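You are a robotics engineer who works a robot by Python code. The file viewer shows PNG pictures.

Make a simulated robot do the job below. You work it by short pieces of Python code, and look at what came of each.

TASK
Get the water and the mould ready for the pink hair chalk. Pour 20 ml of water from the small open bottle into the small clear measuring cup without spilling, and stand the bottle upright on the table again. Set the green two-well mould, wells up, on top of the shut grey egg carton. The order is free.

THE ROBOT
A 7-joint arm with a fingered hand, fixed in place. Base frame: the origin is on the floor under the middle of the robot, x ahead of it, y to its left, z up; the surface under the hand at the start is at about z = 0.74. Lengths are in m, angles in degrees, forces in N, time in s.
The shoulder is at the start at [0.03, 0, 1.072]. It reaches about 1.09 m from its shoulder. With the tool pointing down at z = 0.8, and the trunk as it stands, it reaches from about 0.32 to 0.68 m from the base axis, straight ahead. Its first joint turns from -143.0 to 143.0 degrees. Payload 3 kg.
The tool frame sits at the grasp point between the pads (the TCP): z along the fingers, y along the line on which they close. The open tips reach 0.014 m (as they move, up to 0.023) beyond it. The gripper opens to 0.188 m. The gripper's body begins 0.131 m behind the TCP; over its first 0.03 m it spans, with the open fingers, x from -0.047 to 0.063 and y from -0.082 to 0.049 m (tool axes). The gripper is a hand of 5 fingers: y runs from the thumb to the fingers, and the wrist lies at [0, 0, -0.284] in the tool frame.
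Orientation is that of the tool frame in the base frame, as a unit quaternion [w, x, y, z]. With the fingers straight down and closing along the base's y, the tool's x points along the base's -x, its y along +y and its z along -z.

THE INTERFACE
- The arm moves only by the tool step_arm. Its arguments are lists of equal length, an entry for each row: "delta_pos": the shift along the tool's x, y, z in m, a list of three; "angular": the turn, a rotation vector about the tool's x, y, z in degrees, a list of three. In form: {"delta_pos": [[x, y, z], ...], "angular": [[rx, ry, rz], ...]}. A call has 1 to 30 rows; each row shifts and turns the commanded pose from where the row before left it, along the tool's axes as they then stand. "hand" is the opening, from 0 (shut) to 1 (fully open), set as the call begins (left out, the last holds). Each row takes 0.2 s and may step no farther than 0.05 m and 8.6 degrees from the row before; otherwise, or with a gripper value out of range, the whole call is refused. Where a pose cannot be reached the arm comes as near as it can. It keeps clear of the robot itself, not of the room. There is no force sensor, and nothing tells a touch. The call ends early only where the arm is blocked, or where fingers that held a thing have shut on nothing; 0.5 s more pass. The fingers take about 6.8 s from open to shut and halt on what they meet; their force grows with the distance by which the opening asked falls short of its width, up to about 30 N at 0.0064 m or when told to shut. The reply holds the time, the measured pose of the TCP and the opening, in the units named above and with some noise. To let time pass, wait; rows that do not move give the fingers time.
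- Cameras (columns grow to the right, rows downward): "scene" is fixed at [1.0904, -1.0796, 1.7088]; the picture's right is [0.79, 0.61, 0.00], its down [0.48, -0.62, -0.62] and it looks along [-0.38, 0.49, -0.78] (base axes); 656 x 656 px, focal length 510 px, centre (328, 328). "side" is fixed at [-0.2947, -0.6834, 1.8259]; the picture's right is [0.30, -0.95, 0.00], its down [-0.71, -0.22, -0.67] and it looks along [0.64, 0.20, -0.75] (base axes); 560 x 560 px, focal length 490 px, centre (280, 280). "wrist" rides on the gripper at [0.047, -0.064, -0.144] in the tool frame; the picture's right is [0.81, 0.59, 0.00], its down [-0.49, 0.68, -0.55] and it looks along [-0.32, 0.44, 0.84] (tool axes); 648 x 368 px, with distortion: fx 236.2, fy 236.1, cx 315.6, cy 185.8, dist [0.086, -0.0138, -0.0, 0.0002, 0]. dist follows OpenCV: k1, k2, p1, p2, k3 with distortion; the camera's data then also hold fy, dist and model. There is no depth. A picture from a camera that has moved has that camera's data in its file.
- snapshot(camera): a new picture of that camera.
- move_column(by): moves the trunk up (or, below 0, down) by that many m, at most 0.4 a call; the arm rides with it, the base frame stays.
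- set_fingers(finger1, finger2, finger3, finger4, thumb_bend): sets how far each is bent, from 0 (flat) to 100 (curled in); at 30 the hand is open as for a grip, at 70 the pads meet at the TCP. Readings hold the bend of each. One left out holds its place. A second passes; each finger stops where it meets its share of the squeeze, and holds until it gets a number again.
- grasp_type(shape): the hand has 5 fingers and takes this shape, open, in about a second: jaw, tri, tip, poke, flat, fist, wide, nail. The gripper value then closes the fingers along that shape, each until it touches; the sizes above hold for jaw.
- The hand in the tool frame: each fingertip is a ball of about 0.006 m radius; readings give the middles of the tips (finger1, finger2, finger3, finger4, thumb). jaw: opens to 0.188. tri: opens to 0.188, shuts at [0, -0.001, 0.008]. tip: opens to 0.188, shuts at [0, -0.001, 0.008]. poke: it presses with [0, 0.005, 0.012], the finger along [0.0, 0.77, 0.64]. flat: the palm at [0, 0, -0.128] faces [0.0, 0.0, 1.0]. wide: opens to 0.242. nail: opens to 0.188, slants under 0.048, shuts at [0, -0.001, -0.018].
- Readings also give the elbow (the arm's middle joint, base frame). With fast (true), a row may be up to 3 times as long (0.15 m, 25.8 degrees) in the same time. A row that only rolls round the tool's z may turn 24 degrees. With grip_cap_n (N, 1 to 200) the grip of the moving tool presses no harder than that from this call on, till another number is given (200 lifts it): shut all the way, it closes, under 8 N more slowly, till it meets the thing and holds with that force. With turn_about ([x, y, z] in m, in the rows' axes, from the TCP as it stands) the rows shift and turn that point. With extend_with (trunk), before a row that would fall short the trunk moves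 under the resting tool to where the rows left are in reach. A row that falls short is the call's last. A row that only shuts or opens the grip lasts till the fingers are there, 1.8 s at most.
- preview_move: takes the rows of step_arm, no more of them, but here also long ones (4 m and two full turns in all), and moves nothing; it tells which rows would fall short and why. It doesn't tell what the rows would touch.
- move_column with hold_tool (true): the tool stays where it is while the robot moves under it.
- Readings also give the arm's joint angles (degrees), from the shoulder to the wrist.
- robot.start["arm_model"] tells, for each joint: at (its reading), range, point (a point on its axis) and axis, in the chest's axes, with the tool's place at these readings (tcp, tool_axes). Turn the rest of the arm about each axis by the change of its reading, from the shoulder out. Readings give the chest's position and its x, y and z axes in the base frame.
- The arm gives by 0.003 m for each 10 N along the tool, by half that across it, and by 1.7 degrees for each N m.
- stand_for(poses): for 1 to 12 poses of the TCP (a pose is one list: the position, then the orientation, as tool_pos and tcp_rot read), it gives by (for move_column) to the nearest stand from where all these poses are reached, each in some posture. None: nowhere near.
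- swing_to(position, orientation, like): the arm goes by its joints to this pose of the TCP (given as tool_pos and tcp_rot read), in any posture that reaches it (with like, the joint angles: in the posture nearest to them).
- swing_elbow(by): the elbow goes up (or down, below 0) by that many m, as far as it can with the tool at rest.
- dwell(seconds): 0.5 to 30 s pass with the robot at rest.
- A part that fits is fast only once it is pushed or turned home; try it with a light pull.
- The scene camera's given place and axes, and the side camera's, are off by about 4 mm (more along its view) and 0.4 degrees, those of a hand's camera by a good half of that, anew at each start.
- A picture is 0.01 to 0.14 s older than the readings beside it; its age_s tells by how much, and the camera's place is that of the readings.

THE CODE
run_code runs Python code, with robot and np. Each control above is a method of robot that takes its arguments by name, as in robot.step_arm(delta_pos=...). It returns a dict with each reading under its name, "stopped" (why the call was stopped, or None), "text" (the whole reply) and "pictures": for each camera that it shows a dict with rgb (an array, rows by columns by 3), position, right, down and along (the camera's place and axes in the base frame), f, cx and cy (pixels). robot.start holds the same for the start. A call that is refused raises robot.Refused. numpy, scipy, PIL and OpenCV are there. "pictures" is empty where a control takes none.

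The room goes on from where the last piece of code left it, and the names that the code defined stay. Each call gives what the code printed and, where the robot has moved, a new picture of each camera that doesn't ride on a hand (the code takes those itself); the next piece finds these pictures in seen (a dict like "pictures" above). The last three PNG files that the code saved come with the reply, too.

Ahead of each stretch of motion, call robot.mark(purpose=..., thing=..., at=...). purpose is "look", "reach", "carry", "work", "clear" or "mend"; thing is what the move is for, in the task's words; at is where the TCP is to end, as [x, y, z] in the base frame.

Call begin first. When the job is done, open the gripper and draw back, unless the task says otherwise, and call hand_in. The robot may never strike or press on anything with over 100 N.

Request:
begin()

```text
The code runs in /workdir/runs/start0.
time: 0.0
tool_pos: [0.636, -0.0809, 1.0665]
tcp_rot: [0.0, 0.0, 1.0, 0.0]
opening: 0.1881
shape: jaw
bend: [30.0, 30.0, 30.0, 30.0, 30.0]
fingertips: [[0.0952, -0.0314, 0.0076], [0.0584, 0.081, 0.0082], [-0.0595, 0.0808, 0.0074], [-0.0958, -0.0312, 0.008], [-0.0007, -0.1003, 0.008]]
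joint angles: [14.9, 23.1, -4.5, 0.4, 3.4, 36.3, -95.2]
elbow: [0.4314, -0.0621, 1.3796]
trunk travel left (down, up): [-0.18, 0.31]
chest position: [0.0004, -0.0004, 1.1574]
chest axes: [[1.0, -0.0002, 0.0], [0.0002, 1.0, 0.0], [0.0, 0.0, 1.0]]
at 0 s; pictures: scene, side
```

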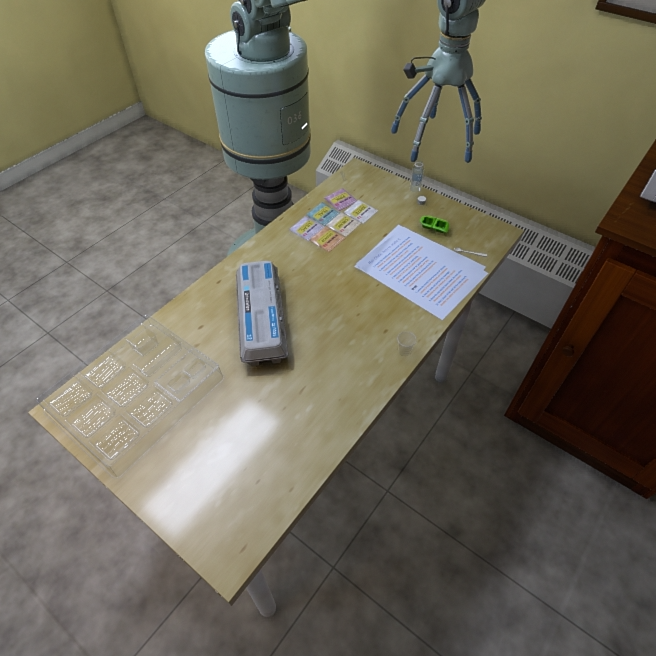

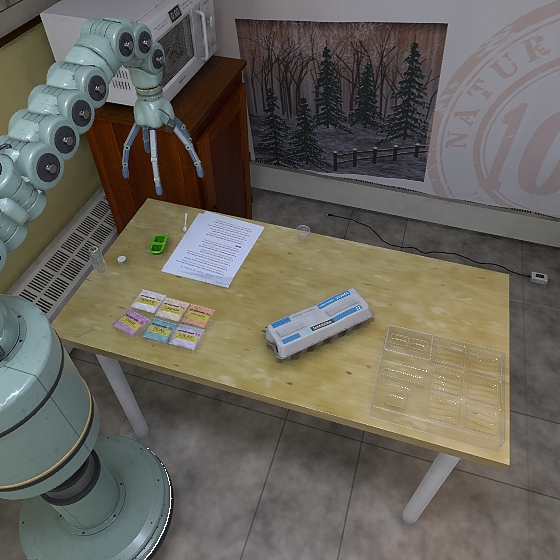

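```python
import json
from PIL import Image
for k,v in robot.start.items():
    if k not in('pictures',): print(k, v)
P={}
for c in ['scene','side','wrist']:
    r=robot.snapshot(camera=c)
    P[c]=r['pictures'][c]
    print(c,{k:v for k,v in P[c].items() if k!='rgb'})
def crop(p,x0,y0,x1,y1,s,name):
    im=Image.fromarray(p['rgb'] if isinstance(p,dict) else p).crop((x0,y0,x1,y1)).resize((int((x1-x0)*s),int((y1-y0)*s)),Image.BICUBIC); im.save(name)
crop(P['scene'],380,150,500,270,8,'a.png')
crop(P['side'],75,200,195,290,8,'b.png')
Image.fromarray(P['wrist']['rgb']).save('c.png')
```

```text
stopped None
text time: 0.0
tool_pos: [0.636, -0.0809, 1.0665]
tcp_rot: [0.0, 0.0, 1.0, 0.0]
opening: 0.1881
shape: jaw
bend: [30.0, 30.0, 30.0, 30.0, 30.0]
fingertips: [[0.0952, -0.0314, 0.0076], [0.0584, 0.081, 0.0082], [-0.0595, 0.0808, 0.0074], [-0.0958, -0.0312, 0.008], [-0.0007, -0.1003, 0.008]]
joint angles: [14.9, 23.1, -4.5, 0.4, 3.4, 36.3, -95.2]
elbow: [0.4314, -0.0621, 1.3796]
trunk travel left (down, up): [-0.18, 0.31]
chest position: [0.0004, -0.0004, 1.1574]
chest axes: [[1.0, -0.0002, 0.0], [0.0002, 1.0, 0.0], [0.0, 0.0, 1.0]]
time 0.0
tool_pos [0.636, -0.0809, 1.0665]
tcp_rot [0.0, 0.0, 1.0, 0.0]
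opening 0.1881
shape jaw
bend [30.0, 30.0, 30.0, 30.0, 30.0]
fingertips [[0.0952, -0.0314, 0.0076], [0.0584, 0.081, 0.0082], [-0.0595, 0.0808, 0.0074], [-0.0958, -0.0312, 0.008], [-0.0007, -0.1003, 0.008]]
joint angles [14.9, 23.1, -4.5, 0.4, 3.4, 36.3, -95.2]
elbow [0.4314, -0.0621, 1.3796]
trunk travel left (down, up) [-0.18, 0.31]
chest position [0.0004, -0.0004, 1.1574]
chest axes [[1.0, -0.0002, 0.0], [0.0002, 1.0, 0.0], [0.0, 0.0, 1.0]]
arm_model {'at': [14.88, 23.06, -4.55, 0.42, 3.41, 36.3, -95.25], 'range': [[-141.0, 141.0], [-24.0, 37.0], [-36.0, 36.0], [-17.0, 37.0], [-164.0, 164.0], [-39.0, 39.0], [-172.0, 172.0]], 'point': [[0.03, 0.0, -0.085], [0.0952, -0.0173, 0.0978], [0.2057, -0.0417, 0.1408], [0.4327, -0.0624, 0.2234], [0.4898, -0.0676, 0.2431], [0.6362, -0.0811, 0.1943], [0.6362, -0.0811, 0.1343]], 'axis': [[0.0, 0.0, -1.0], [0.7706, 2.8993, 0.0], [0.6871, -0.1826, -1.8694], [0.4431, 3.969, -0.2249], [0.9421, -0.0868, 0.3238], [0.2754, 2.9873, -0.0001], [-0.0001, 0.0, -1.0]], 'slides': [False, False, False, False, False, False, False], 'tcp': [0.6362, -0.0812, -0.0895], 'tool_axes': [[-1.0, 0.0003, 0.0001], [0.0003, 1.0, 0.0], [-0.0001, 0.0, -1.0]]}
scene {'position': array([ 1.0904, -1.0796,  1.7088]), 'right': array([0.7942, 0.6077, 0.    ]), 'down': array([ 0.4756, -0.6215, -0.6225]), 'along': array([-0.3783,  0.4944, -0.7826]), 'f': 509.5, 'cx': 328.0, 'cy': 328.0, 'age_s': 0.05}
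side {'position': array([-0.2947, -0.6834,  1.8259]), 'right': array([ 0.2975, -0.9547,  0.    ]), 'down': array([-0.7125, -0.222 , -0.6656]), 'along': array([ 0.6355,  0.198 , -0.7463]), 'f': 490.2, 'cx': 280.0, 'cy': 280.0, 'age_s': 0.035}
wrist {'position': array([ 0.5891, -0.1464,  1.2097]), 'right': array([-8.097e-01,  5.868e-01,  2.000e-04]), 'down': array([0.4923, 0.6791, 0.5446]), 'along': array([ 0.3194,  0.4411, -0.8387]), 'f': 236.2, 'cx': 315.6, 'cy': 185.8, 'fy': 236.1, 'dist': array([ 0.086 , -0.0138, -0.    ,  0.0002,  0.    ]), 'model': 'radial', 'age_s': 0.05}
at 0 s; pictures: a.png, b.png, c.png
```

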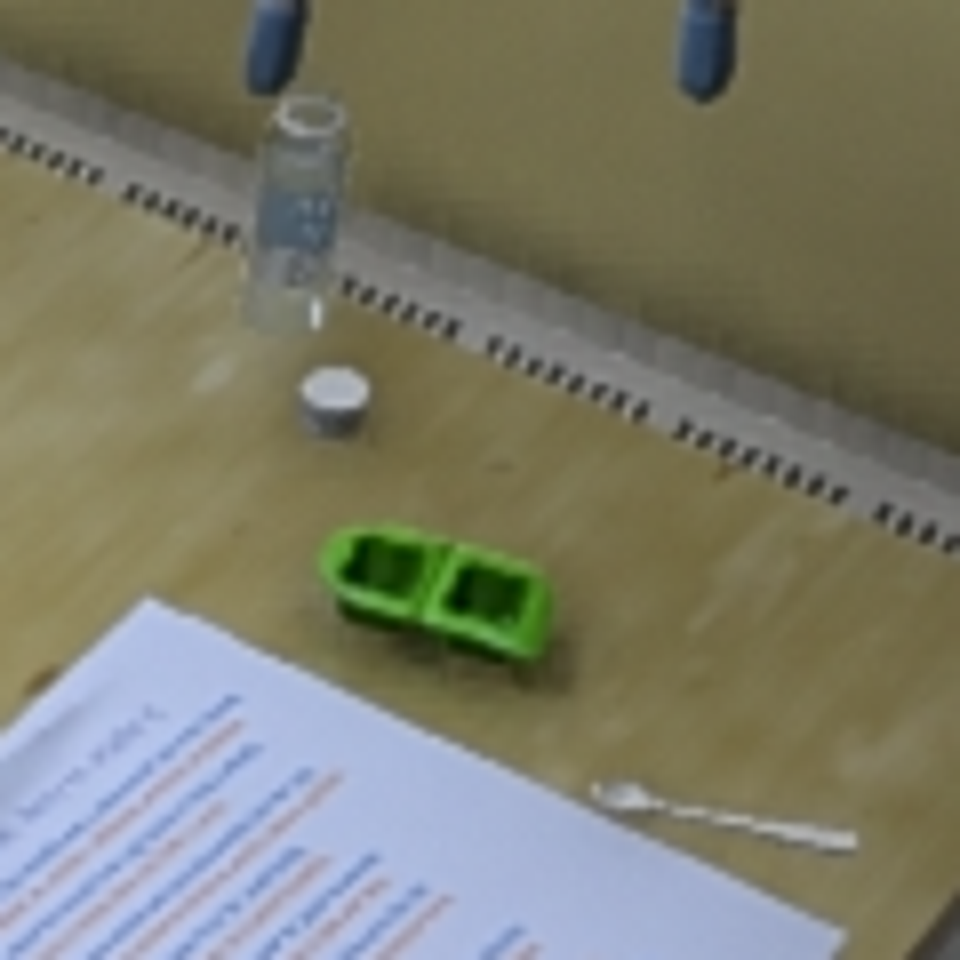

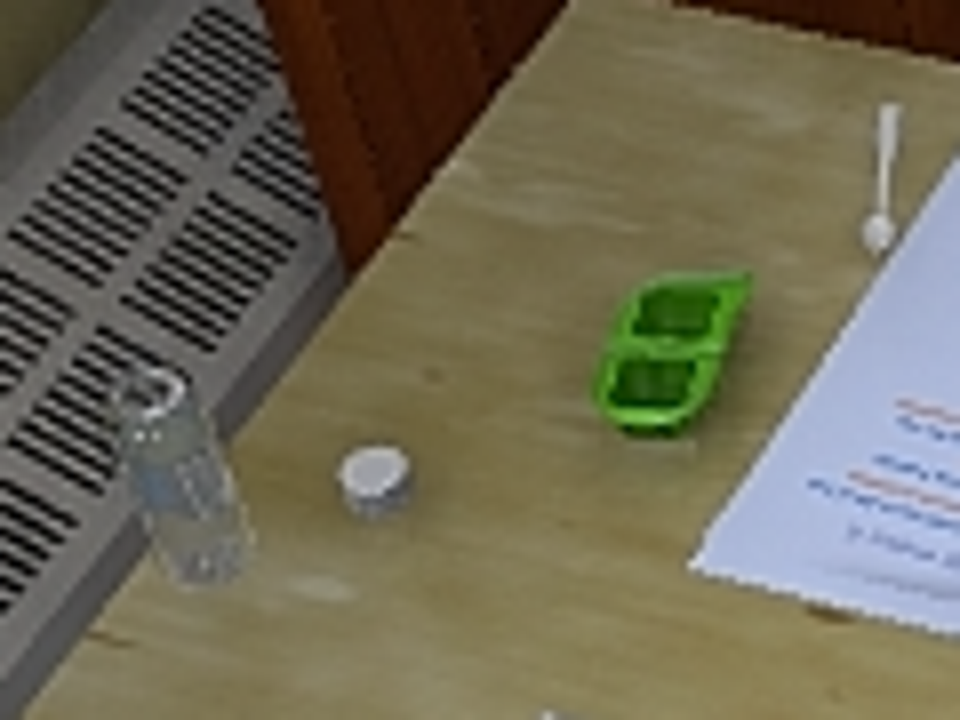

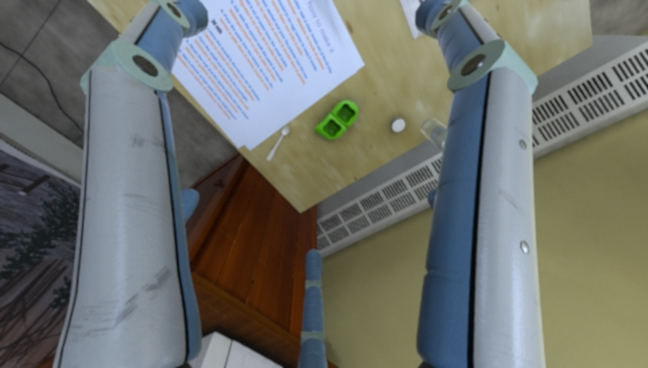

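```python
import cv2
from scipy.spatial.transform import Rotation as Rot
def avg(c,n=8):
    acc=0
    for i in range(n):
        p=robot.snapshot(camera=c)['pictures'][c]; acc=acc+p['rgb'].astype(float)
    p=dict(p); p['rgb']=np.clip(acc/n+.5,0,255).astype(np.uint8); return p
for c in P: P[c]=avg(c,12)
P0=dict(P)
def ray(p,u,v):
    if 'dist' in p:
        K=np.array([[p['f'],0,p['cx']],[0,p['fy'],p['cy']],[0,0,1]])
        x,y=cv2.undistortPoints(np.array([[[u,v]]],float),K,np.array(p['dist'],float))[0,0]
    else: x,y=(u-p['cx'])/p['f'],(v-p['cy'])/p['f']
    d=x*np.array(p['right'])+y*np.array(p['down'])+np.array(p['along']); return np.array(p['position']),d/np.linalg.norm(d)
def onz(p,u,v,z):
    o,d=ray(p,u,v); return o+d*(z-o[2])/d[2]
def proj(p,X):
    X=np.atleast_2d(X)-p['position']; x=X@p['right']/(X@p['along']); y=X@p['down']/(X@p['along'])
    if 'dist' in p:
        k=p['dist']; r2=x*x+y*y; s=1+k[0]*r2+k[1]*r2*r2+k[4]*r2**3
        x,y=x*s+2*k[2]*x*y+k[3]*(r2+2*x*x),y*s+k[2]*(r2+2*y*y)+2*k[3]*x*y
    return np.stack([p['f']*x+p['cx'],p.get('fy',p['f'])*y+p['cy']],-1)
def tri(*obs):
    A=np.zeros((3,3));b=np.zeros(3);R=[ray(*o) for o in obs]
    for o,d in R:
        M=np.eye(3)-np.outer(d,d);A+=M;b+=M@o
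    X=np.linalg.solve(A,b)
    return X,[round(float(np.linalg.norm(np.cross(X-o,d))),4) for o,d in R]
def crops(items,name):
    ims=[Image.fromarray(p['rgb']).crop(b).resize((int((b[2]-b[0])*s),int((b[3]-b[1])*s)),Image.BICUBIC) for p,b,s in items]
    W=sum(i.width for i in ims);H=max(i.height for i in ims);o=Image.new('RGB',(W,H));x=0
    for i in ims:o.paste(i,(x,0));x+=i.width
    o.save(name)
crops([(P['scene'],(390,325,425,360),20),(P['side'],(285,215,320,250),20)],'a.png')
crops([(P['scene'],(400,155,435,210),16),(P['side'],(83,235,133,285),16)],'b.png')
crops([(P['scene'],(220,250,310,380),7),(P['side'],(255,275,385,370),7)],'c.png')
print(robot.snapshot(camera='side')['time'])
```

```text
Traceback (most recent call last):
  File "code2", line 39, in <module>
    print(robot.snapshot(camera='side')['time'])
          ~~~~~~~~~~~~~~~~~~~~~~~~~~~~~^^^^^^^^
KeyError: 'time'
at 0 s; pictures: a.png, b.png, c.png
```

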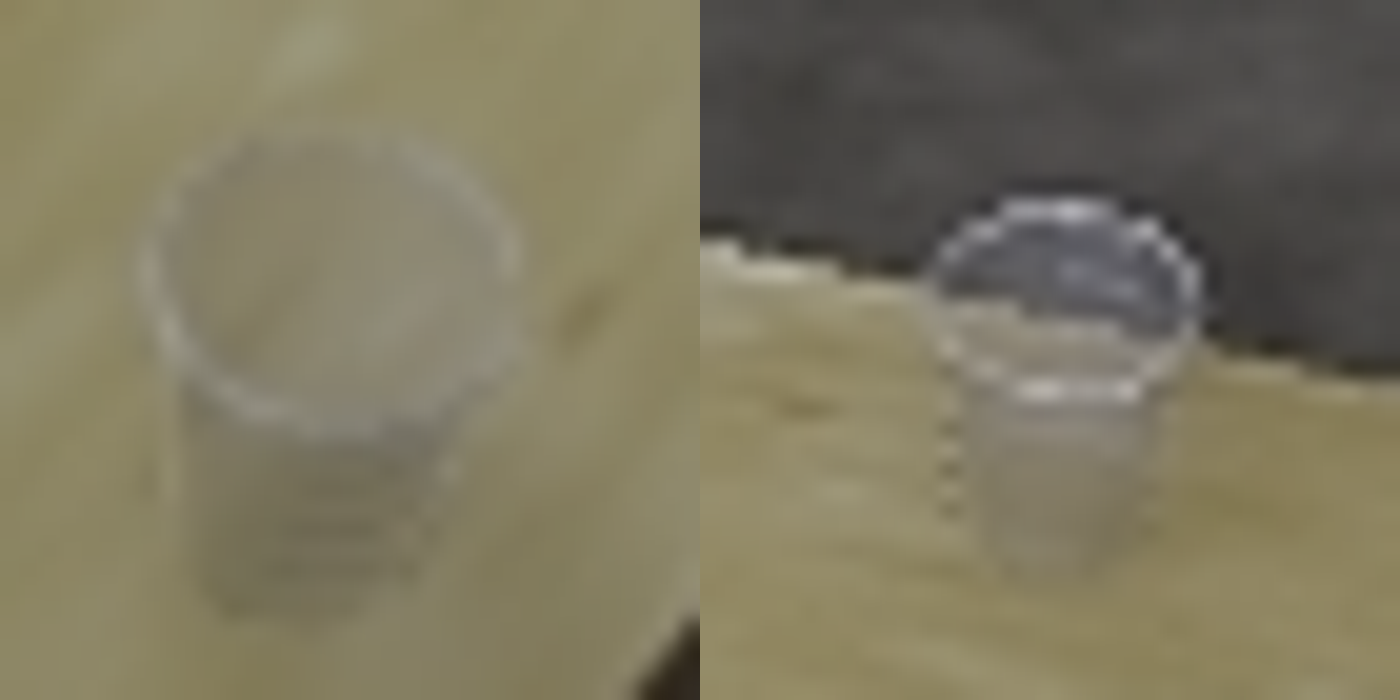

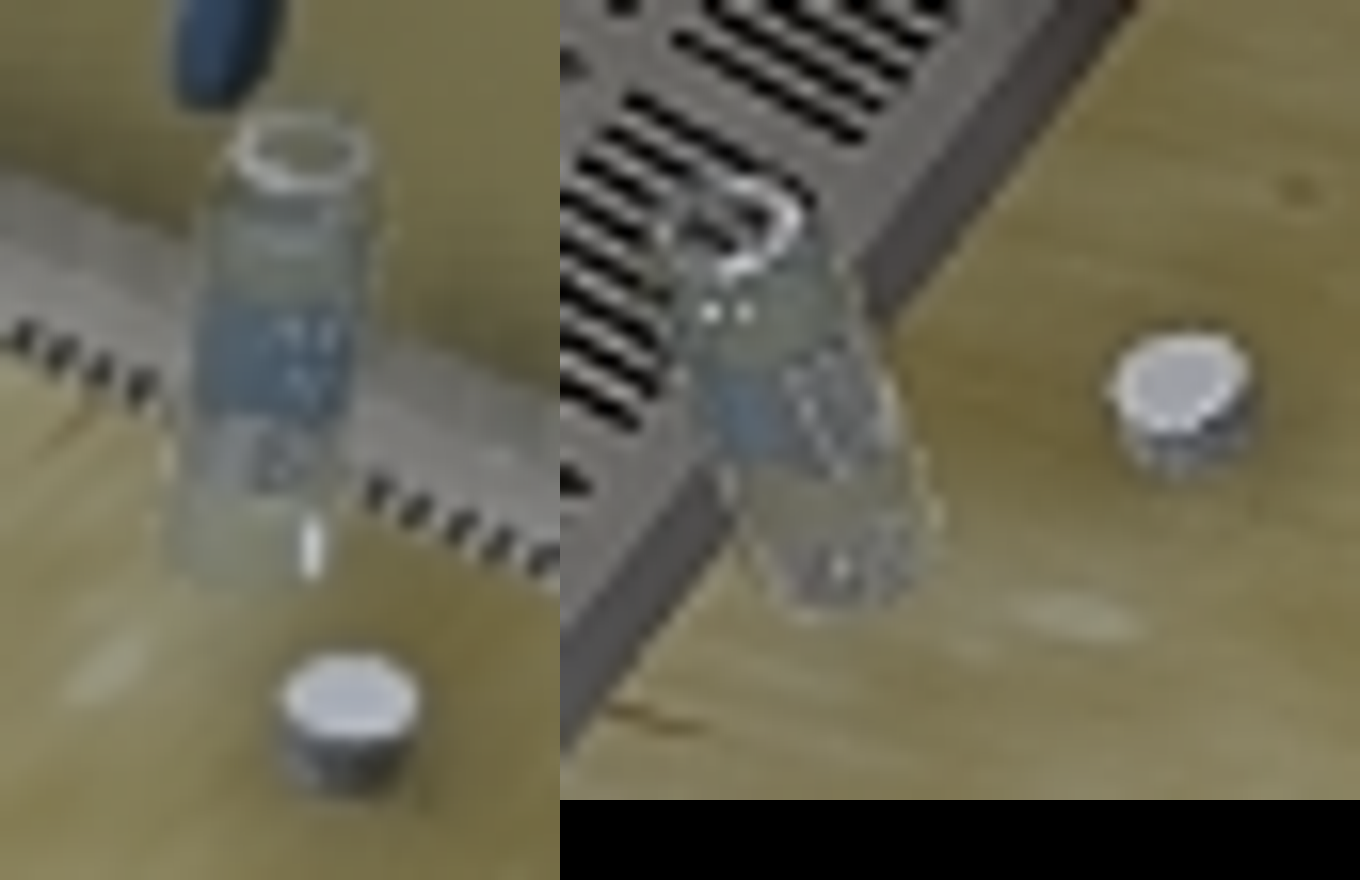

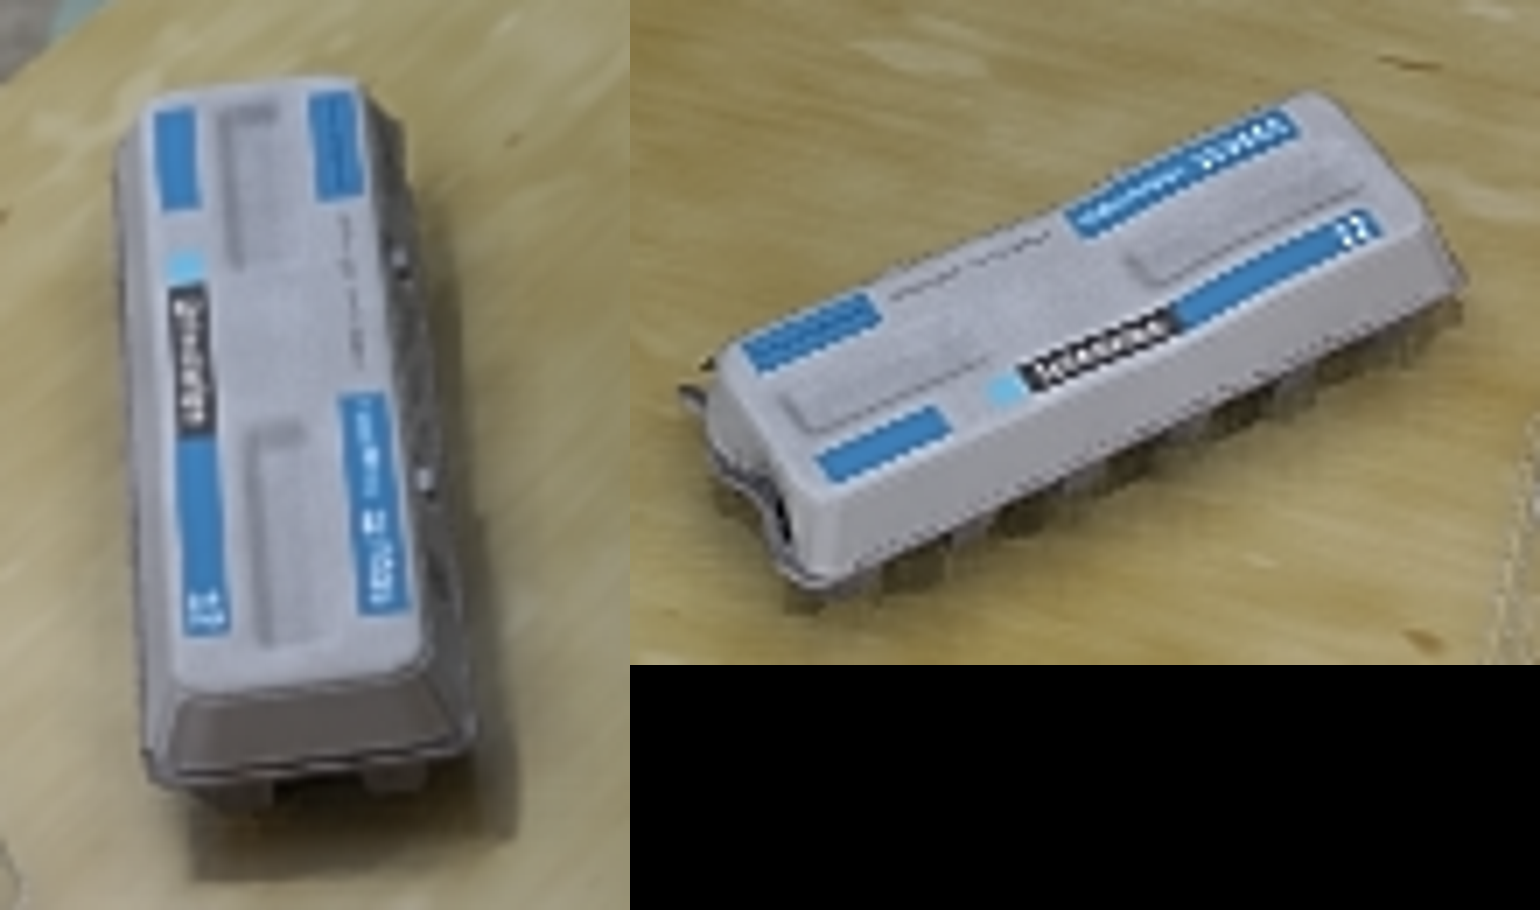

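```python
np.set_printoptions(precision=4,suppress=True,linewidth=150)
S,D,W=P['scene'],P['side'],P['wrist']
def T(name,a,b): 
    X,e=tri((S,*a),(D,*b)); print(name,X,e); return X
T('cup rim',(390+331/20,325+277/20),(285+(1065-700)/20,215+299/20))
T('cup base',(390+310/20,325+535/20),(285+(1060-700)/20,215+525/20))
T('bottle mouth',(400+303/16,155+151/16),(83+(735-560)/16,235+225/16))
T('bottle base',(400+250/16,155+555/16),(83+(855-560)/16,235+555/16))
T('cap top',(400+351/16,155+697/16),(83+(1183-560)/16,235+382/16))
sc=lambda x,y:(220+x/7,250+y/7); sd=lambda x,y:(255+(x-630)/7,275+y/7)
T('c cyan',sc(185,267),sd(1005,390))
T('c 1',sc(152,110),sd(828,485))
T('c 2',sc(355,91),sd(738,345))
T('c 3',sc(186,638),sd(1383,233))
T('c 4',sc(410,612),sd(1287,108))
T('c 5',sc(385,392),sd(1063,213))
a=lambda x,y:(380+x/8,150+y/8); b=lambda x,y:(75+x/8,200+y/8)
T('paper',a(150,597),b(690,568))
T('well1',a(385,567),b(650,383))
T('well2',a(487,597),b(677,310))
T('spoon',a(857,842),b(890,103))
crops([(W,(230,60,470,220),6)],'a.png')
crops([(S,(410,205,460,245),14),(D,(138,225,178,265),14)],'b.png')
crops([(S,(280,170,500,330),6)],'c.png')
```

```text
cup rim [ 0.8071 -0.4162  0.791 ] [0.0004, 0.0004]
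cup base [ 0.8097 -0.4155  0.7411] [0.0009, 0.0009]
bottle mouth [0.5054 0.1263 0.833 ] [0.0, 0.0]
bottle base [0.5065 0.1298 0.7429] [0.0007, 0.0007]
cap top [0.5537 0.0834 0.7585] [0.0001, 0.0001]
c cyan [ 0.4265 -0.5345  0.8109] [0.0002, 0.0002]
c 1 [ 0.3663 -0.4863  0.8128] [0.0004, 0.0004]
c 2 [ 0.4165 -0.4356  0.8118] [0.0006, 0.0006]
c 3 [ 0.5374 -0.6519  0.8128] [0.0, 0.0]
c 4 [ 0.5871 -0.6034  0.814 ] [0.0014, 0.0014]
c 5 [ 0.5158 -0.5334  0.8069] [0.0004, 0.0004]
paper [ 0.5549 -0.0446  0.7445] [0.0004, 0.0004]
well1 [0.6228 0.0017 0.7632] [0.0007, 0.0007]
well2 [0.6606 0.0083 0.7651] [0.0014, 0.0014]
spoon [ 0.8162 -0.0086  0.7487] [0.0009, 0.0009]
at 0 s; pictures: a.png, b.png, c.png
```

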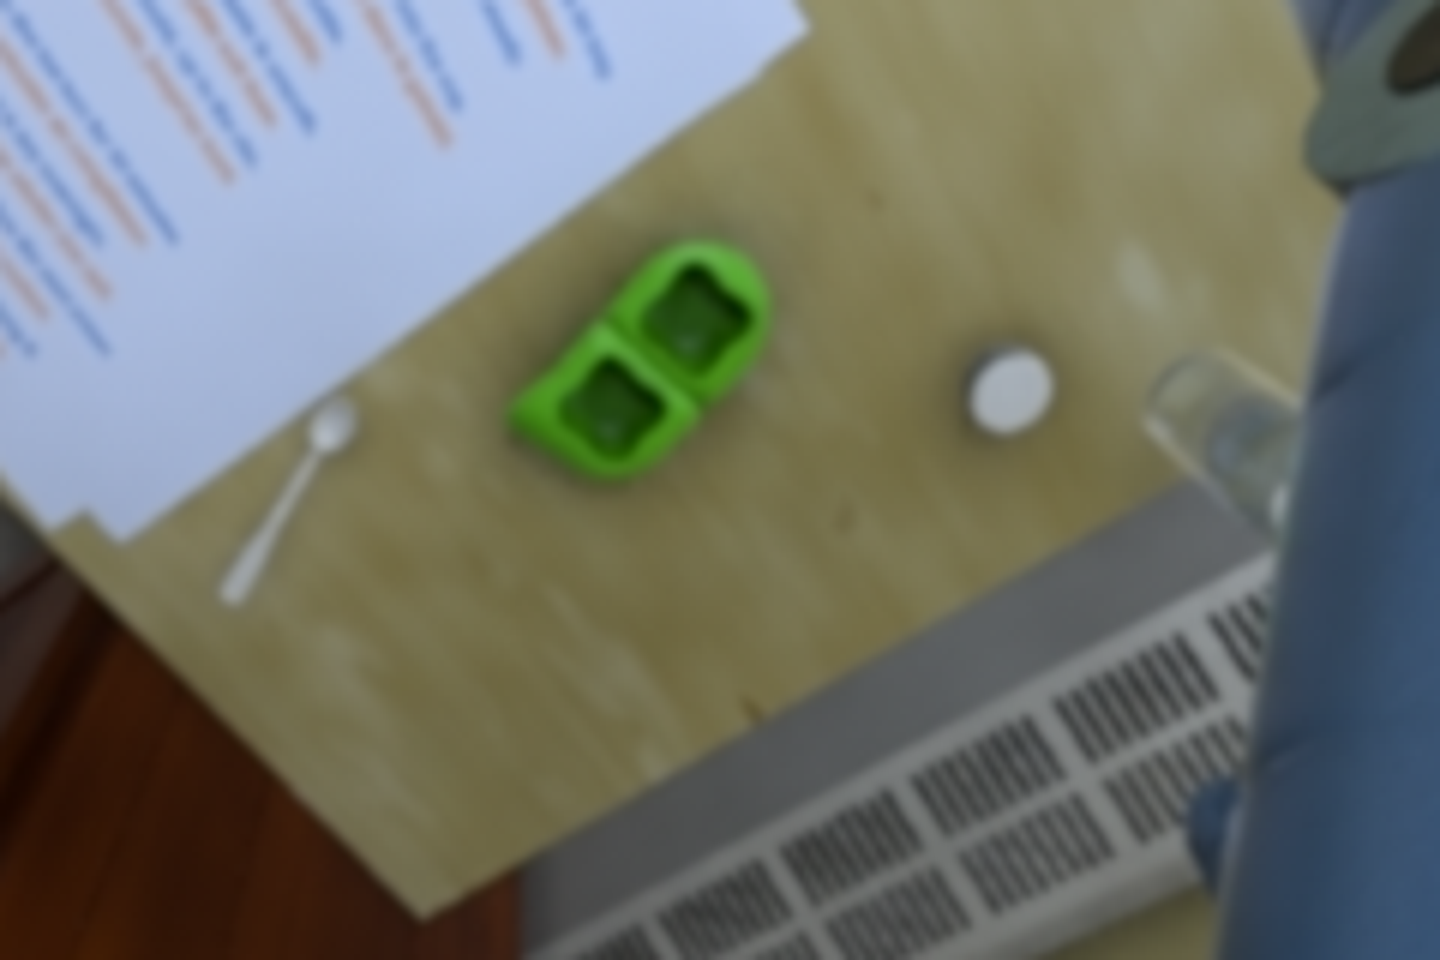

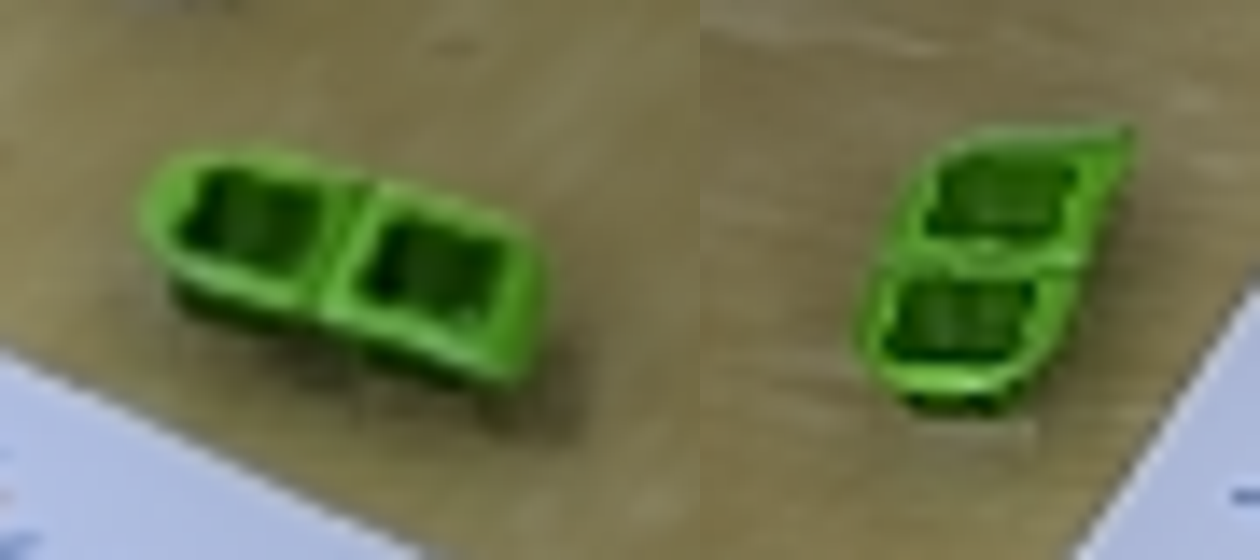

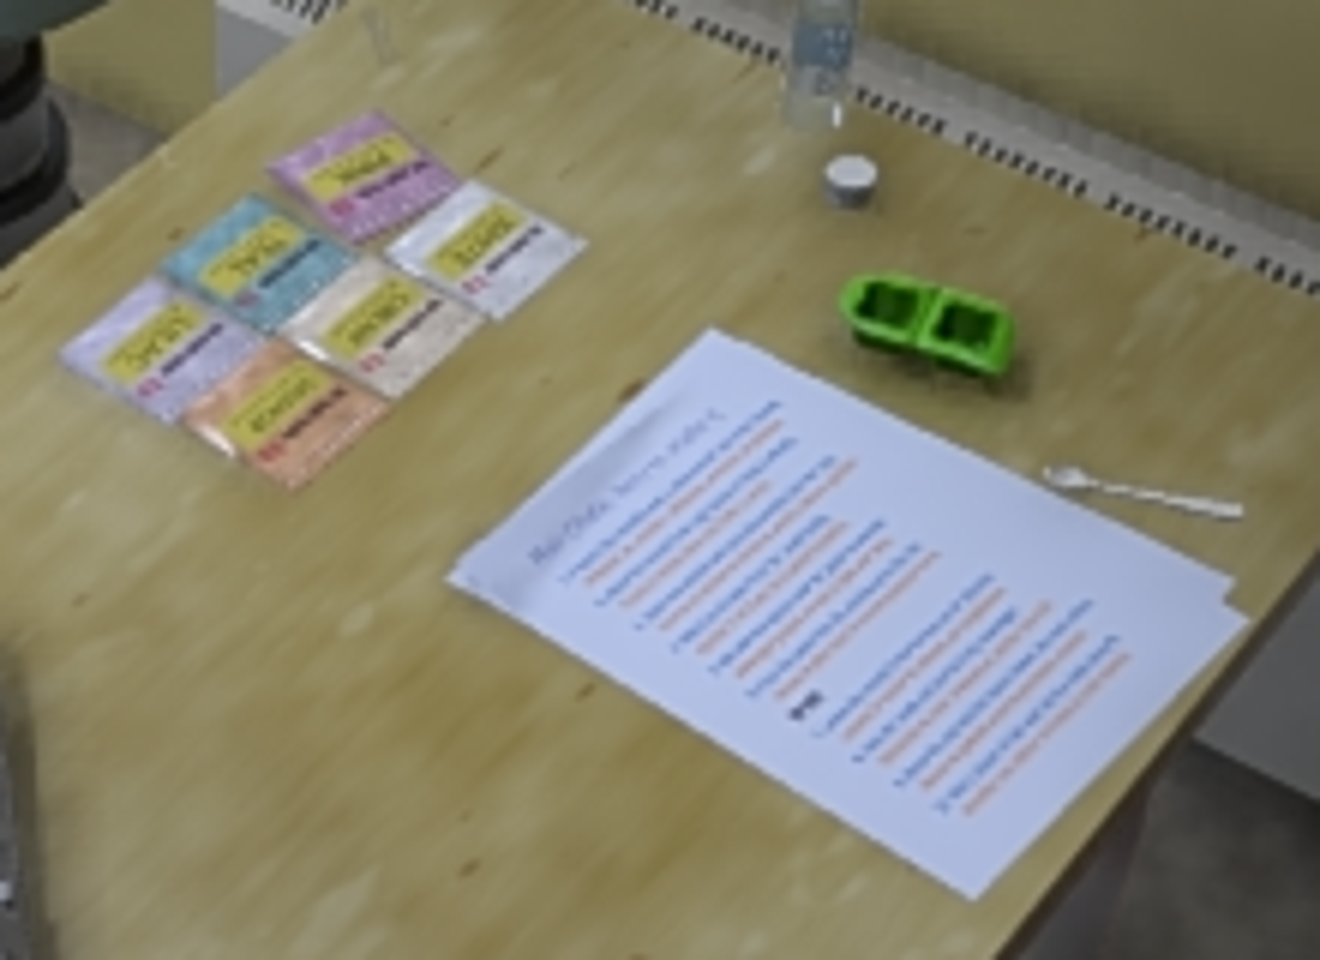

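```python
crops([(S,(380,0,500,175),6),(D,(105,30,215,205),6)],'a.png')
crops([(W,(0,0,648,368),2)],'b.png')
w=lambda x,y:(230+x/6,60+y/6)
for n,pw,ps,pd in [('cap',w(1012,392),(400+351/16,155+697/16),(83+(1183-560)/16,235+382/16)),('paper',w(812,32),a(150,597),b(690,568)),('spoon',w(230,602),a(857,842),b(890,103)),('w1',w(695,320),(410+252/14,205+220/14),(138+(962-700)/14,225+320/14)),('w2',w(612,408),(410+432/14,205+268/14),(138+(1000-700)/14,225+197/14)),('tipm',w(508,415),(410+515/14,205+385/14),(138+(1135-700)/14,225+130/14))]:
    print(n,tri((W,*pw),(S,*ps),(D,*pd)),tri((S,*ps),(D,*pd)))
print(onz(W,*w(422,920),0.742),onz(S,523,231,0.742),onz(D,147,198,0.742))
print(onz(S,231,602,0.742),onz(D,509,273,0.742),onz(S,28,412,0.742),onz(D,510,464,0.742),onz(S,355,158,0.742))
```

```text
cap (array([0.552 , 0.0779, 0.7603]), [0.0063, 0.0041, 0.0035]) (array([0.5537, 0.0834, 0.7585]), [0.0001, 0.0001])
paper (array([ 0.553 , -0.0491,  0.7474]), [0.0048, 0.004, 0.0024]) (array([ 0.5549, -0.0446,  0.7445]), [0.0004, 0.0004])
spoon (array([ 0.8134, -0.0125,  0.7494]), [0.0062, 0.0033, 0.0038]) (array([ 0.8162, -0.0086,  0.7487]), [0.0009, 0.0009])
w1 (array([ 0.621 , -0.0048,  0.7664]), [0.0055, 0.0035, 0.0035]) (array([0.6227, 0.0002, 0.7643]), [0.0003, 0.0003])
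w2 (array([0.6574, 0.0036, 0.7672]), [0.0062, 0.0037, 0.0041]) (array([0.6596, 0.0089, 0.7652]), [0.0007, 0.0007])
tipm (array([ 0.687 , -0.0143,  0.7653]), [0.006, 0.0036, 0.0041]) (array([ 0.6897, -0.0097,  0.7635]), [0.0011, 0.0011])
[0.8479 0.1446 0.742 ] [0.8504 0.151  0.742 ] [0.8558 0.1602 0.742 ]
[ 0.8536 -1.0411  0.742 ] [ 0.8596 -1.0436  0.742 ] [ 0.2522 -1.0423  0.742 ] [ 0.2577 -1.046   0.742 ] [0.2581 0.1547 0.742 ]
at 0 s; pictures: a.png, b.png
```

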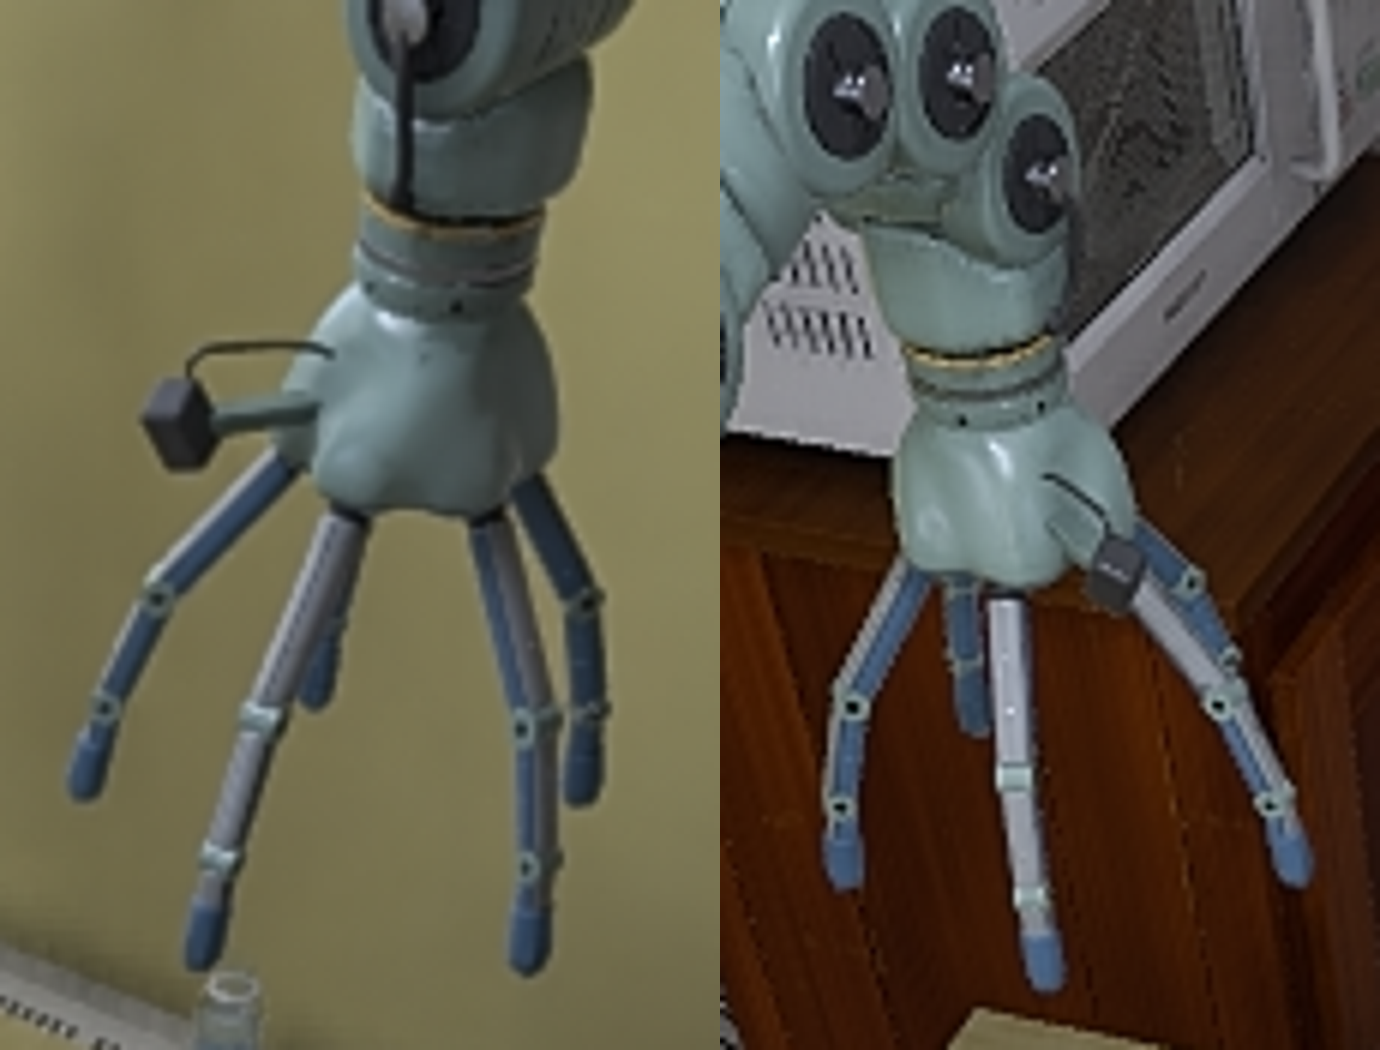

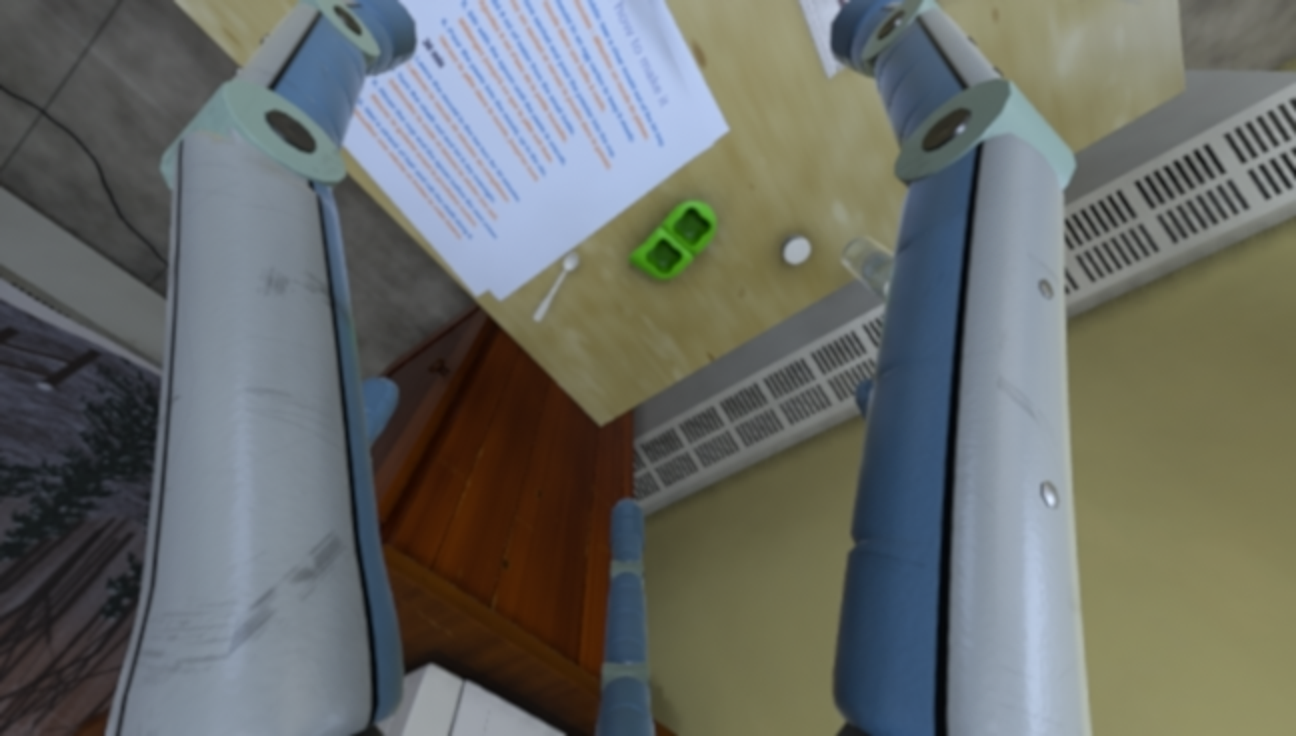

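```python
from scipy.optimize import least_squares
def RQ(q): return Rot.from_quat([q[1],q[2],q[3],q[0]]).as_matrix()
def QR(R):
    q=Rot.from_matrix(R).as_quat(); return [float(q[3]),float(q[0]),float(q[1]),float(q[2])]
st=robot.start
def tipsW(r): return np.array(r['tool_pos'])+np.array(r['fingertips'])@RQ(r['tcp_rot']).T
tw=tipsW(st)
s1=lambda x,y:(380+x/6,y/6); d1=lambda x,y:(105+(x-720)/6,30+y/6)
known=[('scene',S,s1(85,785),tw[0]),('scene',S,s1(317,695),tw[1]),('scene',S,s1(582,788),tw[2]),('scene',S,s1(528,958),tw[3]),('scene',S,s1(204,953),tw[4]),
 ('side',D,d1(1046,972),tw[0]),('side',D,d1(845,872),tw[1]),('side',D,d1(974,720),tw[2]),('side',D,d1(1295,868),tw[4]),
 ('wrist',W,(627/2,513/2),tw[2]),('wrist',W,(380/2,396/2),tw[3])]
for c,p,uv,X in known: print(c,np.array(uv),proj(p,X)[0])
print(proj(W,tw))
feat={
'cap':[('wrist',W,w(1012,392)),('scene',S,(400+351/16,155+697/16)),('side',D,(83+(1183-560)/16,235+382/16))],
'paper':[('wrist',W,w(812,32)),('scene',S,a(150,597)),('side',D,b(690,568))],
'spoon':[('wrist',W,w(230,602)),('scene',S,a(857,842)),('side',D,b(890,103))],
'w1':[('wrist',W,w(695,320)),('scene',S,(410+252/14,205+220/14)),('side',D,(138+(962-700)/14,225+320/14))],
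'w2':[('wrist',W,w(612,408)),('scene',S,(410+432/14,205+268/14)),('side',D,(138+(1000-700)/14,225+197/14))],
'tipm':[('wrist',W,w(508,415)),('scene',S,(410+515/14,205+385/14)),('side',D,(138+(1135-700)/14,225+130/14))],
'cuprim':[('scene',S,(390+331/20,325+277/20)),('side',D,(285+(1065-700)/20,215+299/20))],
'mouth':[('scene',S,(400+303/16,155+151/16)),('side',D,(83+(735-560)/16,235+225/16))],
'cyan':[('scene',S,sc(185,267)),('side',D,sd(1005,390))],
'c1':[('scene',S,sc(152,110)),('side',D,sd(828,485))],
'c2':[('scene',S,sc(355,91)),('side',D,sd(738,345))],
'c3':[('scene',S,sc(186,638)),('side',D,sd(1383,233))],
'c4':[('scene',S,sc(410,612)),('side',D,sd(1287,108))],
}
CAM=['scene','side','wrist']
cal={c:np.zeros(6) for c in CAM}
def corr(c,p,e=None):
    e=cal[c] if e is None else e
    M=np.stack([p['right'],p['down'],p['along']],1); q=dict(p)
    M2=M@Rot.from_rotvec(e[3:]).as_matrix()
    q['position']=np.array(p['position'])+M@e[:3]; q['right'],q['down'],q['along']=M2.T
    return q
zprior={'paper':(0.741,0.003)}
def bundle(verbose=True):
    names=list(feat)
    X0=[tri(*[(p,*uv) for c,p,uv in feat[n]])[0] for n in names]
    def res(x):
        e={c:x[6*i:6*i+6] for i,c in enumerate(CAM)}; r=[]
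        for c in CAM:
            k=0.6 if c=='wrist' else 1
            r+=list(e[c]/(k*np.array([.003,.003,.005,.005,.005,.005])))
        for c,p,uv,X in known: r+=list((proj(corr(c,p,e[c]),X)[0]-uv)/(0.8 if c=='wrist' else 0.4))
        for i,n in enumerate(names):
            X=x[18+3*i:21+3*i]
            for c,p,uv in feat[n]: r+=list((proj(corr(c,p,e[c]),X)[0]-uv)/(0.7 if c=='wrist' else 0.4))
            if n in zprior: r.append((X[2]-zprior[n][0])/zprior[n][1])
        return np.array(r)
    s=least_squares(res,np.concatenate([np.zeros(18),np.ravel(X0)]),loss='soft_l1',x_scale=0.003)
    for i,c in enumerate(CAM): cal[c]=s.x[6*i:6*i+6]
    F={n:s.x[18+3*i:21+3*i] for i,n in enumerate(names)}
    if verbose:
        print('rms',np.sqrt(np.mean(s.fun**2)),'max',np.abs(s.fun).max())
        for c in CAM: print(c,cal[c][:3],np.degrees(cal[c][3:]))
        for n in F: print(n,F[n])
    return F
F=bundle()
Sc,Dc=corr('scene',S),corr('side',D)
R0=RQ(st['tcp_rot']);p0=np.array(st['tool_pos'])
for n,ps,pd in [('f1 j2',s1(158,600),d1(1014,778)),('f1 j3',s1(103,707),d1(1031,898)),('th j2',s1(265,718),d1(1224,700)),('th j3',s1(218,858),d1(1275,802))]:
    X,e=tri((Sc,*ps),(Dc,*pd)); t=R0.T@(X-p0); print(n,t,np.hypot(*t[:2]),e)
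```

```text
scene [394.1667 130.8333] [392.5366 132.686 ]
scene [432.8333 115.8333] [430.5148 117.9247]
scene [477.     131.3333] [474.4008 133.7502]
scene [468.     159.6667] [465.548  161.4632]
scene [414.     158.8333] [412.0897 160.6971]
side [159.3333 192.    ] [160.45   194.7453]
side [125.8333 175.3333] [127.4009 178.144 ]
side [147.3333 150.    ] [148.8127 152.822 ]
side [200.8333 174.6667] [201.5251 177.4928]
wrist [313.5 256.5] [315.2515 259.6085]
wrist [190. 198.] [192.8103 200.2049]
[[431.883   23.0705]
 [437.9204 200.3996]
 [315.2515 259.6085]
 [192.8103 200.2049]
 [200.1985  24.3556]]
rms 0.419016772210299 max 1.2679000964561737
scene [-0.0001  0.0002  0.003 ] [-0.1159 -0.2176  0.0624]
side [-0.0002  0.0004  0.0049] [-0.2409  0.0828 -0.0203]
wrist [0.0015 0.0018 0.0007] [-0.1189  0.0197  0.0279]
cap [0.5498 0.0784 0.7539]
paper [ 0.5507 -0.0488  0.7402]
spoon [ 0.812  -0.0126  0.743 ]
w1 [ 0.6191 -0.0043  0.7594]
w2 [0.6557 0.004  0.7603]
tipm [ 0.6854 -0.014   0.7582]
cuprim [ 0.8031 -0.4188  0.7857]
mouth [0.502  0.1213 0.8283]
cyan [ 0.423  -0.5373  0.8075]
c1 [ 0.363  -0.4893  0.8096]
c2 [ 0.4131 -0.4386  0.8083]
c3 [ 0.5337 -0.6543  0.809 ]
c4 [ 0.5834 -0.6054  0.8099]
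f1 j2 [ 0.0764 -0.0253 -0.0714] 0.08044992912581349 [0.0016, 0.0016]
f1 j3 [ 0.0918 -0.0308 -0.0262] 0.09680400729893908 [0.001, 0.001]
th j2 [ 0.0004 -0.0801 -0.073 ] 0.08010015308715632 [0.0011, 0.0011]
th j3 [ 0.0017 -0.0973 -0.0275] 0.09733301302704615 [0.0007, 0.0007]
at 0 s; pictures: none, as the robot has not moved
```

```python
from scipy.spatial.transform import Slerp
Wc=corr('wrist',W)
def ortho(p,c,z,half,n=500):
    g=np.linspace(-half,half,n); X,Y=np.meshgrid(c[0]+g,c[1]-g)
    uv=proj(p,np.stack([X.ravel(),Y.ravel(),np.full(X.size,z)],1))-0.5
    return cv2.remap(p['rgb'],uv[:,0].reshape(n,n).astype(np.float32),uv[:,1].reshape(n,n).astype(np.float32),cv2.INTER_CUBIC)
Image.fromarray(np.hstack([ortho(p,(0.638,0),0.760,0.0625) for p in (Wc,Sc,Dc)])).save('a.png')
Image.fromarray(np.hstack([ortho(p,(0.473,-0.547),0.809,0.15,600) for p in (Sc,Dc)])).save('b.png')
Rz=lambda d:Rot.from_euler('z',d,degrees=True).as_matrix()
RA=lambda ax,d:Rot.from_rotvec(np.radians(d)*np.array(ax,float)/np.linalg.norm(ax)).as_matrix()
Rdown=np.diag([-1.,1,-1])
cmd=[p0.copy(),Rdown.copy()]
def rows(poses,start=None):
    p,R=start if start is not None else cmd; dp=[];an=[]
    for q,Q in poses:
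        dp.append([float(v) for v in R.T@(q-p)]); an.append([float(v) for v in np.degrees(Rot.from_matrix(R.T@Q).as_rotvec())]); p,R=q,Q
    return dict(delta_pos=dp,angular=an)
def ease(n): t=np.arange(1,n+1)/n; return 0.5-0.5*np.cos(np.pi*t)
def line(p1,R1,n,start=None,via=()):
    p,R=start if start is not None else cmd
    C=np.array([p,*via,p1],float); rv=Rot.from_matrix(R1@R.T).as_rotvec(); out=[]
    for s in ease(n):
        c=C.copy()
        while len(c)>1: c=c[:-1]*(1-s)+c[1:]*s
        out.append((c[0],Rot.from_rotvec(rv*s).as_matrix()@R))
    return out
def show(r):
    global last; last=r
    e=np.array(r['tool_pos'])-cmd[0]; ae=np.degrees(Rot.from_matrix(RQ(r['tcp_rot'])@cmd[1].T).as_rotvec())
    print('t',r['time'],'stopped',r['stopped'],'pos',r['tool_pos'],'err',e,'aerr',ae.round(2),'open',r['opening'],'\n bend',r['bend'],'tips',r['fingertips'],'\n q',r['joint angles'],'trunk',r['trunk travel left (down, up)'],'elbow',r['elbow'])
def go(poses,**kw):
    r=robot.step_arm(**rows(poses),**kw); cmd[0],cmd[1]=poses[-1][0].copy(),poses[-1][1].copy(); show(r); return r
def prev(poses,start=None):
    r=robot.preview_move(**rows(poses,start)); return r
Rm=Rz(12.8)@Rdown
r=prev([(np.array([0.638,0.003,0.86]),Rm),(np.array([0.638,0.003,0.766]),Rm),(np.array([0.62,-0.1,0.88]),Rm),(np.array([0.473,-0.547,0.89]),Rz(-44)@Rdown),(np.array([0.473,-0.547,0.835]),Rz(-44)@Rdown)])
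print(r)
```

```text
{'stopped': None, 'text': "would fall short: row 4, 5 (row 4: the arm can't take that pose from this posture; short by 0.104 m and 12.0 degrees; no clear posture reaches the last pose from here; it does with the tool turned by [-10.0, -11.0, 0.0] degrees about the base axes; with extend_with the robot looks for a place from which the rows are in reach)\nfingertips at the last pose, as now bent (base frame): [[0.383, -0.504, 0.828], [0.487, -0.448, 0.828], [0.572, -0.53, 0.828], [0.52, -0.636, 0.828], [0.404, -0.619, 0.828]]", 'would fall short': "row 4, 5 (row 4: the arm can't take that pose from this posture; short by 0.104 m and 12.0 degrees; no clear posture reaches the last pose from here; it does with the tool turned by [-10.0, -11.0, 0.0] degrees about the base axes; with extend_with the robot looks for a place from which the rows are in reach)", 'fingertips at the last pose, as now bent (base frame)': [[0.383, -0.504, 0.828], [0.487, -0.448, 0.828], [0.572, -0.53, 0.828], [0.52, -0.636, 0.828], [0.404, -0.619, 0.828]], 'pictures': {}}
at 0 s; pictures: scene, side, a.png, b.png
```

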